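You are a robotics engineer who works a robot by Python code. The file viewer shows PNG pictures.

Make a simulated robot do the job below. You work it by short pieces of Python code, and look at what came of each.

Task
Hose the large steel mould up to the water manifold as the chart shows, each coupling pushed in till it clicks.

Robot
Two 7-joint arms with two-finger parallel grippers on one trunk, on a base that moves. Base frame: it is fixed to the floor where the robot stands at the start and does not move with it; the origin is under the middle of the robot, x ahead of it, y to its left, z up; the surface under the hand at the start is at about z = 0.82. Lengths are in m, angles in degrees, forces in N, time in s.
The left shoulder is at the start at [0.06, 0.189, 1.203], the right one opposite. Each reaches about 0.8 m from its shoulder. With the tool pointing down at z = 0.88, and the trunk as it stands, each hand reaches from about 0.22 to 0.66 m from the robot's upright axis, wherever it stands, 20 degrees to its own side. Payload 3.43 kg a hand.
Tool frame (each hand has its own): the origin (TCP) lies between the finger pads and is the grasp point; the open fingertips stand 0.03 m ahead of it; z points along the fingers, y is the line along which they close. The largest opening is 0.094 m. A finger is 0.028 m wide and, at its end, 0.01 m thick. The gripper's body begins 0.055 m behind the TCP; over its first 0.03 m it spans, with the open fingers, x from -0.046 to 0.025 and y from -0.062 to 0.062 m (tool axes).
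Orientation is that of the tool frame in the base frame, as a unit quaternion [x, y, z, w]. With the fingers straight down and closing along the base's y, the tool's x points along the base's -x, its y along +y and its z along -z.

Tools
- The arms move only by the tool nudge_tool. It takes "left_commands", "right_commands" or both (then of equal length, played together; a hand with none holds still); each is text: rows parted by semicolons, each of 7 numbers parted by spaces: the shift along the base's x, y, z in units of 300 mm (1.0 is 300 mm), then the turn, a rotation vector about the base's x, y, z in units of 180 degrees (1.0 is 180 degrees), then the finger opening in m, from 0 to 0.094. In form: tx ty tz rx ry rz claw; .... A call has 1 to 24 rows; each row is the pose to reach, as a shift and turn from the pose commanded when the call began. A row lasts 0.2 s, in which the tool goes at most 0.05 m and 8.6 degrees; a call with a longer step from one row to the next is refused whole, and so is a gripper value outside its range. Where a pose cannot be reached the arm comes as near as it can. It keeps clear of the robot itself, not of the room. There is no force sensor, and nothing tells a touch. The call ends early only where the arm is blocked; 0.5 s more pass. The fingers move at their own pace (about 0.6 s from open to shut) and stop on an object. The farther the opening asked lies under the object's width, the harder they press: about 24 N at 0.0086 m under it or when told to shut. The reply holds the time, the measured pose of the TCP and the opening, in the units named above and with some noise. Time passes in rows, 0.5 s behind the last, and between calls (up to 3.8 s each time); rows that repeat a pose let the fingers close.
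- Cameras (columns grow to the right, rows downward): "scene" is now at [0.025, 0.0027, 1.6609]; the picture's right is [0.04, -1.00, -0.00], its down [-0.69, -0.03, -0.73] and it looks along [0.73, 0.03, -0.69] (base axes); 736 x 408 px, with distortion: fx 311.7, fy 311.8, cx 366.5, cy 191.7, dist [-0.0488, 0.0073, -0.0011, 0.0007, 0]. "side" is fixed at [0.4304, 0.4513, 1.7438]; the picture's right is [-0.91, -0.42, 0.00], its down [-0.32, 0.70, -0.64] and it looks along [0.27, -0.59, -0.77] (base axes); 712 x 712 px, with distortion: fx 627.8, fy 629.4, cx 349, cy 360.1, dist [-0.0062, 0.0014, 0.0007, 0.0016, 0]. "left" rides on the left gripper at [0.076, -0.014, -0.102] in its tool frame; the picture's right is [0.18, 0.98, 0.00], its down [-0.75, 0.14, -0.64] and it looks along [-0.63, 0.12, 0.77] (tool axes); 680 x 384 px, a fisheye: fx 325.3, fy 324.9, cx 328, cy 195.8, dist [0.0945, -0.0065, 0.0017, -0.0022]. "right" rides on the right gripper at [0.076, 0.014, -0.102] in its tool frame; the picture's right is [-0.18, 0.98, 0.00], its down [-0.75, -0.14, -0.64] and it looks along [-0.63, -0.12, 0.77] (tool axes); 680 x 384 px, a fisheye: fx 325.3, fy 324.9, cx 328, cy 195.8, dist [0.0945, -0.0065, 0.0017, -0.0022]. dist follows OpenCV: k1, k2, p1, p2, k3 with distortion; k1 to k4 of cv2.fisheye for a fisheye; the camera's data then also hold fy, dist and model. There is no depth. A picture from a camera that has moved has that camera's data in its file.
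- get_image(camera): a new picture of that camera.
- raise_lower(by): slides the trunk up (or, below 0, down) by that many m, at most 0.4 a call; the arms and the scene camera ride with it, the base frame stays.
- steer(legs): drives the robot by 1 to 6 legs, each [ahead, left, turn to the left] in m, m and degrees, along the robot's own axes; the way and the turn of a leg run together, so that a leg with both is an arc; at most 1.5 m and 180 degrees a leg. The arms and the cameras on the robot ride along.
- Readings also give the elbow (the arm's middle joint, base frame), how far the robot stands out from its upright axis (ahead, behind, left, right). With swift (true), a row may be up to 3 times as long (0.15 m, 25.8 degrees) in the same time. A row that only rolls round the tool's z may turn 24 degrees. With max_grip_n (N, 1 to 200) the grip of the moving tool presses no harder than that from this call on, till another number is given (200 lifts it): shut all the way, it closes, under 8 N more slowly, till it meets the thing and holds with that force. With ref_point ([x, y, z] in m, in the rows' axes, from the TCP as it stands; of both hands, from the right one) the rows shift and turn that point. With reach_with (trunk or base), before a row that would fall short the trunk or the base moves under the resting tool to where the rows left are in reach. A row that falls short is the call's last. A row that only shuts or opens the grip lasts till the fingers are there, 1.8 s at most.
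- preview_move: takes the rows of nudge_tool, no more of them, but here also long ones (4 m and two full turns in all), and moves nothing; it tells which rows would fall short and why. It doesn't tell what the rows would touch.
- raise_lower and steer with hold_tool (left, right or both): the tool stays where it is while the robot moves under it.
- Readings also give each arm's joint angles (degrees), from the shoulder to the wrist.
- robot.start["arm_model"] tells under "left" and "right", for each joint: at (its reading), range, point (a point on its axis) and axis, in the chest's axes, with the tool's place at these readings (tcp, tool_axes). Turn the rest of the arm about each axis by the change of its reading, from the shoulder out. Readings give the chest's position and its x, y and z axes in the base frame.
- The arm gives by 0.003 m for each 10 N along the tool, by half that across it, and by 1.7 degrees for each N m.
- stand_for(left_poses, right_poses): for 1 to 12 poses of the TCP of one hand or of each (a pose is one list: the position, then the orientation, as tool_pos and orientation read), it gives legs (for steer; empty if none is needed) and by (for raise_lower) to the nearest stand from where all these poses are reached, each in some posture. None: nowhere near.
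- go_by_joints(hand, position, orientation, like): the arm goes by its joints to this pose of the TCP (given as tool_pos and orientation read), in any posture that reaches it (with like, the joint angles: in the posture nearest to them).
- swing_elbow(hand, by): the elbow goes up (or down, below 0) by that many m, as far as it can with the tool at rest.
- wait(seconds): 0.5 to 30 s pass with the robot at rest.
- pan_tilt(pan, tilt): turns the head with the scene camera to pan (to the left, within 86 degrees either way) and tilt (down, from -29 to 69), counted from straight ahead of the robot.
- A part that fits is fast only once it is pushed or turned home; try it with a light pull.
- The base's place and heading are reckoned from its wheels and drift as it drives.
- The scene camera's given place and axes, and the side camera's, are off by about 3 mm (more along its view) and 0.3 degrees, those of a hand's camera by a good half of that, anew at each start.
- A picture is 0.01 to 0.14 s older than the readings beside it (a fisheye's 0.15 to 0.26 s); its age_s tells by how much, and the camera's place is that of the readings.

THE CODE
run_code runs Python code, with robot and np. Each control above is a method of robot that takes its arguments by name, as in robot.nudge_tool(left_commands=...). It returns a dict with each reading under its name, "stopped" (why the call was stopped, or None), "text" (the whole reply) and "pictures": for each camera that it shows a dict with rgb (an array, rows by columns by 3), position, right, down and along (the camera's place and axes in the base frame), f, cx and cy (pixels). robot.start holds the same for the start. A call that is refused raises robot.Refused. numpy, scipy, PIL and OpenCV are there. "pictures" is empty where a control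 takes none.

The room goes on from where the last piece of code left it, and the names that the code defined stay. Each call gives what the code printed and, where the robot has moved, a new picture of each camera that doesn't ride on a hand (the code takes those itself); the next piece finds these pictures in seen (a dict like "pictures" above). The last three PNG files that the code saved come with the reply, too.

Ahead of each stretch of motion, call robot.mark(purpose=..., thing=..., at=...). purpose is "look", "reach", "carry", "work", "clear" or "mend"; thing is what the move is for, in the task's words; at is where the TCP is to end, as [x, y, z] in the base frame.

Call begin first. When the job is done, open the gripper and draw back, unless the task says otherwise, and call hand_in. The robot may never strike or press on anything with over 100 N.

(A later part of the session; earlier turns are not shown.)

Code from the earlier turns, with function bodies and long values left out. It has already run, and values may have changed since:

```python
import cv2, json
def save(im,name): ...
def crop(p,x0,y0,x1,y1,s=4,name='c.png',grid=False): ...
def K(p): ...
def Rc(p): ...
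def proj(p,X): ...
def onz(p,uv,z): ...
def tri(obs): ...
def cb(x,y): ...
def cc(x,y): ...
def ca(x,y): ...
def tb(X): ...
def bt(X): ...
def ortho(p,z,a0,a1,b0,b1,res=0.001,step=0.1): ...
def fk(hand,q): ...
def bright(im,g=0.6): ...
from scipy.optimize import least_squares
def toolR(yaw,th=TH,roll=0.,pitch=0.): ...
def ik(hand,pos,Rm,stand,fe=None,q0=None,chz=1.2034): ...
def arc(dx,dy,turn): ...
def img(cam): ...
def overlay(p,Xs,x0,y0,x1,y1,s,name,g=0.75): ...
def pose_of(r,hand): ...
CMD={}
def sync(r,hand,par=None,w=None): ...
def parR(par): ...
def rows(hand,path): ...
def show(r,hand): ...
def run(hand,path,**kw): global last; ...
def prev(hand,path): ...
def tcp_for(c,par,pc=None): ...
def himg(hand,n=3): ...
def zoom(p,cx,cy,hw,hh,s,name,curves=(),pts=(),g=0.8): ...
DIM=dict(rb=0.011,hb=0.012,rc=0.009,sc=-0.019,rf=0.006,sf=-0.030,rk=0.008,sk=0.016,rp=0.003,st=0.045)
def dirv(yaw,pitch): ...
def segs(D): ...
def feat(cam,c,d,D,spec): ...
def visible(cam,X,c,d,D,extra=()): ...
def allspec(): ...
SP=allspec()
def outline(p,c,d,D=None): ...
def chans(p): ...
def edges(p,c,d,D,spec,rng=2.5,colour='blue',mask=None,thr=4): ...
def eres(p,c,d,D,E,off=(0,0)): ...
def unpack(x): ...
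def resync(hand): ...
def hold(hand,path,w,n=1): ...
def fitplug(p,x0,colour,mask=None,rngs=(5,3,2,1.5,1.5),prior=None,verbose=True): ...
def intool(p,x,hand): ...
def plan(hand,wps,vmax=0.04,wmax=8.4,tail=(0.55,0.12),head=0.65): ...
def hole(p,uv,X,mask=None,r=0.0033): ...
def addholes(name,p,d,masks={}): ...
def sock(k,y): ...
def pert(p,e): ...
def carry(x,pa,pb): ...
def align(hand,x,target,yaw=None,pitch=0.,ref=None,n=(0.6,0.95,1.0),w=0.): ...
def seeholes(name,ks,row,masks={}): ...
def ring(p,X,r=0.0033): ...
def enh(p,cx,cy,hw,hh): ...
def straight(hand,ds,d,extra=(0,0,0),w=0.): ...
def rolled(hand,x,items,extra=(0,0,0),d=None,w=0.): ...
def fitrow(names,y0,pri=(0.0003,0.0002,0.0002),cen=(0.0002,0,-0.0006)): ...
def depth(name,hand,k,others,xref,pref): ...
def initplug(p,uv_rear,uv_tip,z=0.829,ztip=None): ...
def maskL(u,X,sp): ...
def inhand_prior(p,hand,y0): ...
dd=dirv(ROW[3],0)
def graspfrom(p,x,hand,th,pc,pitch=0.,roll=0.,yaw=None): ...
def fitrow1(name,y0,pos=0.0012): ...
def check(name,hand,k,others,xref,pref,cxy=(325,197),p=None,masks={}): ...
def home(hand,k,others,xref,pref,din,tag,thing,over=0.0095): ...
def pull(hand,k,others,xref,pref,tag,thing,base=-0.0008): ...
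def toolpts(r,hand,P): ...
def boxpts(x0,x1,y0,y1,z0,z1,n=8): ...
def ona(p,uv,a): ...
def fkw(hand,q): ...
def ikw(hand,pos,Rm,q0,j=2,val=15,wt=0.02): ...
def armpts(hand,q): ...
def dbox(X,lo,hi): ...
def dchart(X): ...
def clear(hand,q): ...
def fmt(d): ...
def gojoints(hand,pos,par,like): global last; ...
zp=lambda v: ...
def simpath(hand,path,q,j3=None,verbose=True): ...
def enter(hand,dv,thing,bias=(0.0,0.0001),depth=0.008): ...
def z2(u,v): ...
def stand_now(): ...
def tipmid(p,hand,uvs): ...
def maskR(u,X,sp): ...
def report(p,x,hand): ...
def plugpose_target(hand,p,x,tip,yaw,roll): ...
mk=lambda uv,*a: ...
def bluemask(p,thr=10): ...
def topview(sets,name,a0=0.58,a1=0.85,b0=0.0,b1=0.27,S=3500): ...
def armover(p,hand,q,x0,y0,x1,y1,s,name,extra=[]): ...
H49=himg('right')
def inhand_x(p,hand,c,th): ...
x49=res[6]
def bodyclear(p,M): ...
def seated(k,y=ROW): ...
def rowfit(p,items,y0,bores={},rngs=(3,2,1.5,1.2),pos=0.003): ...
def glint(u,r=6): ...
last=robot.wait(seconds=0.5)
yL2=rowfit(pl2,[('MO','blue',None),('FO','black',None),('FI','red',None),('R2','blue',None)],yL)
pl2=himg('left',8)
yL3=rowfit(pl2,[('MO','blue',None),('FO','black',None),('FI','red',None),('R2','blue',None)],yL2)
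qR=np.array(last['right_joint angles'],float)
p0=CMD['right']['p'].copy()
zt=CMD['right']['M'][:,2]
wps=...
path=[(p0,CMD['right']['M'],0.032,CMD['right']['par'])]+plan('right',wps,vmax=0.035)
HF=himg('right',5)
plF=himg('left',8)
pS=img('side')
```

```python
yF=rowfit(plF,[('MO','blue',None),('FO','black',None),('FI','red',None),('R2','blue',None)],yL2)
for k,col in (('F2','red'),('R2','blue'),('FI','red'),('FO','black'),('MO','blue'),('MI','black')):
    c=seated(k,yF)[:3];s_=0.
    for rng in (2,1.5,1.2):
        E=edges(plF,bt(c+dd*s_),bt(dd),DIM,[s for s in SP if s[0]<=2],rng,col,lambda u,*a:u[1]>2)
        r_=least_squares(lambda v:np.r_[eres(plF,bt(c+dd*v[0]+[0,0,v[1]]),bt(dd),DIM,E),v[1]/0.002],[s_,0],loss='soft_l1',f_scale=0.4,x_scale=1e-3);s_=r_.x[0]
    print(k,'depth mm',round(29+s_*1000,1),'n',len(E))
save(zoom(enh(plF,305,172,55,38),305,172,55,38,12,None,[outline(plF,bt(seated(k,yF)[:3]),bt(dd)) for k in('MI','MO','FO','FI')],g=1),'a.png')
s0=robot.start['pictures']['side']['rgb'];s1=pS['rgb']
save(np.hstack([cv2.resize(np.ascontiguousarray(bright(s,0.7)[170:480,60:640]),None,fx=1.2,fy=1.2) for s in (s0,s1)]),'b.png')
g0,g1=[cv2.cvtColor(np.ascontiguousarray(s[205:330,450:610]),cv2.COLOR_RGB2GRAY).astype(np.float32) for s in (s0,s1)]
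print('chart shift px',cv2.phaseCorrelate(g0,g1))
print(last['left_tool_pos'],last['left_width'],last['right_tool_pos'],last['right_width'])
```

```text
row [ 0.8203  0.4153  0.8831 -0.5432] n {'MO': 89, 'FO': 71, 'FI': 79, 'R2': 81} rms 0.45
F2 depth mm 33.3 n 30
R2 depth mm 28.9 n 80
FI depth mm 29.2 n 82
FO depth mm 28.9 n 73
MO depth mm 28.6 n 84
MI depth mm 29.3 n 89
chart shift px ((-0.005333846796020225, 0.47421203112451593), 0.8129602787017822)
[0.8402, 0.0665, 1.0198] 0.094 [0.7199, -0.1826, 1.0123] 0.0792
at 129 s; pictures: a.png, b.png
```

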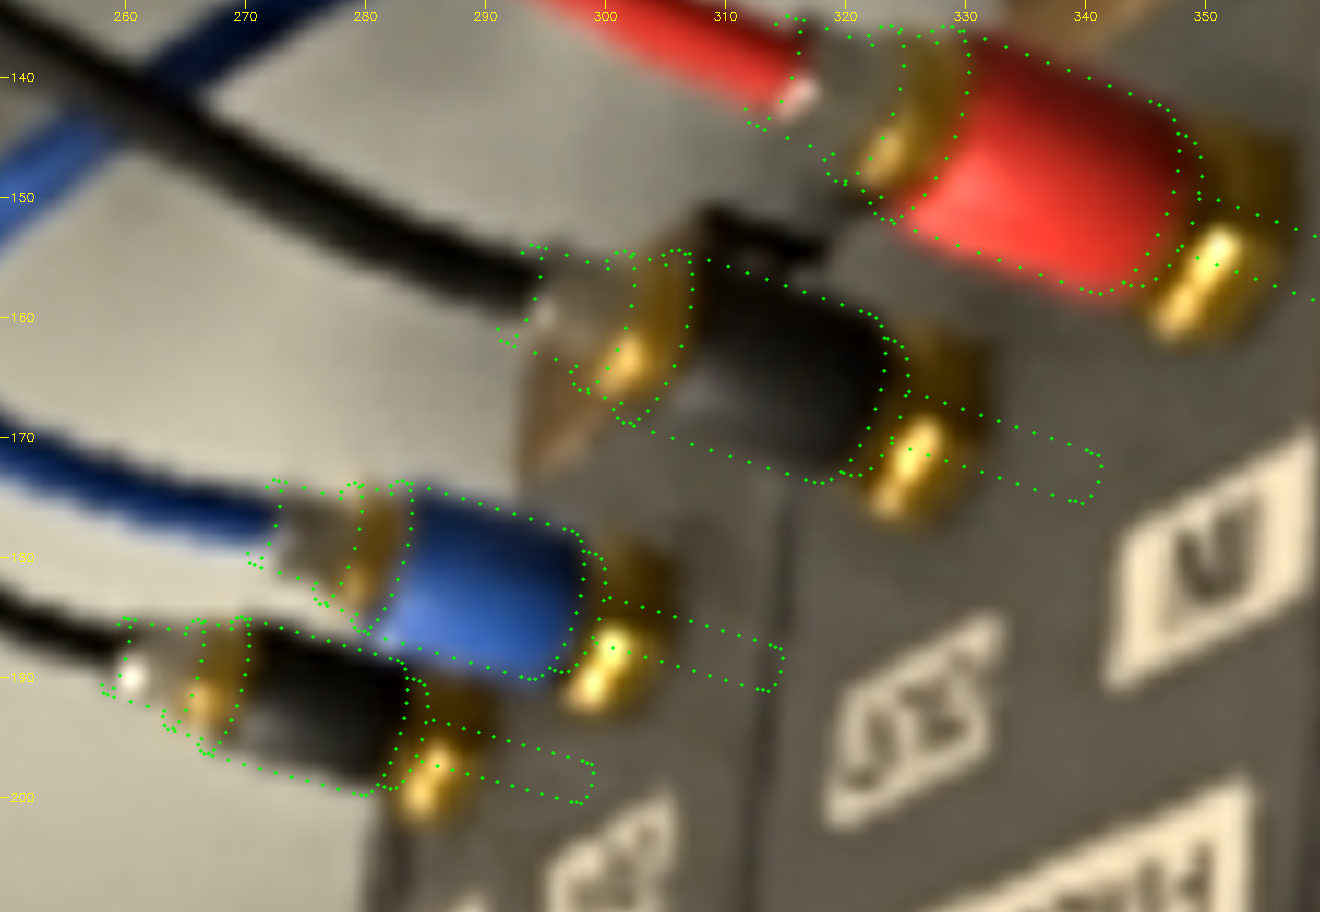

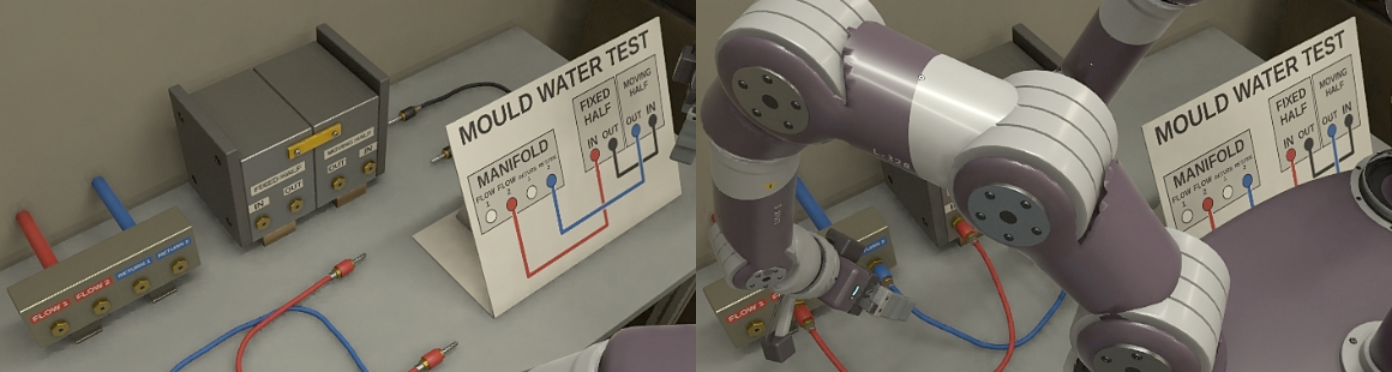

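Request:
hand_in()

```text
Handed in.
```

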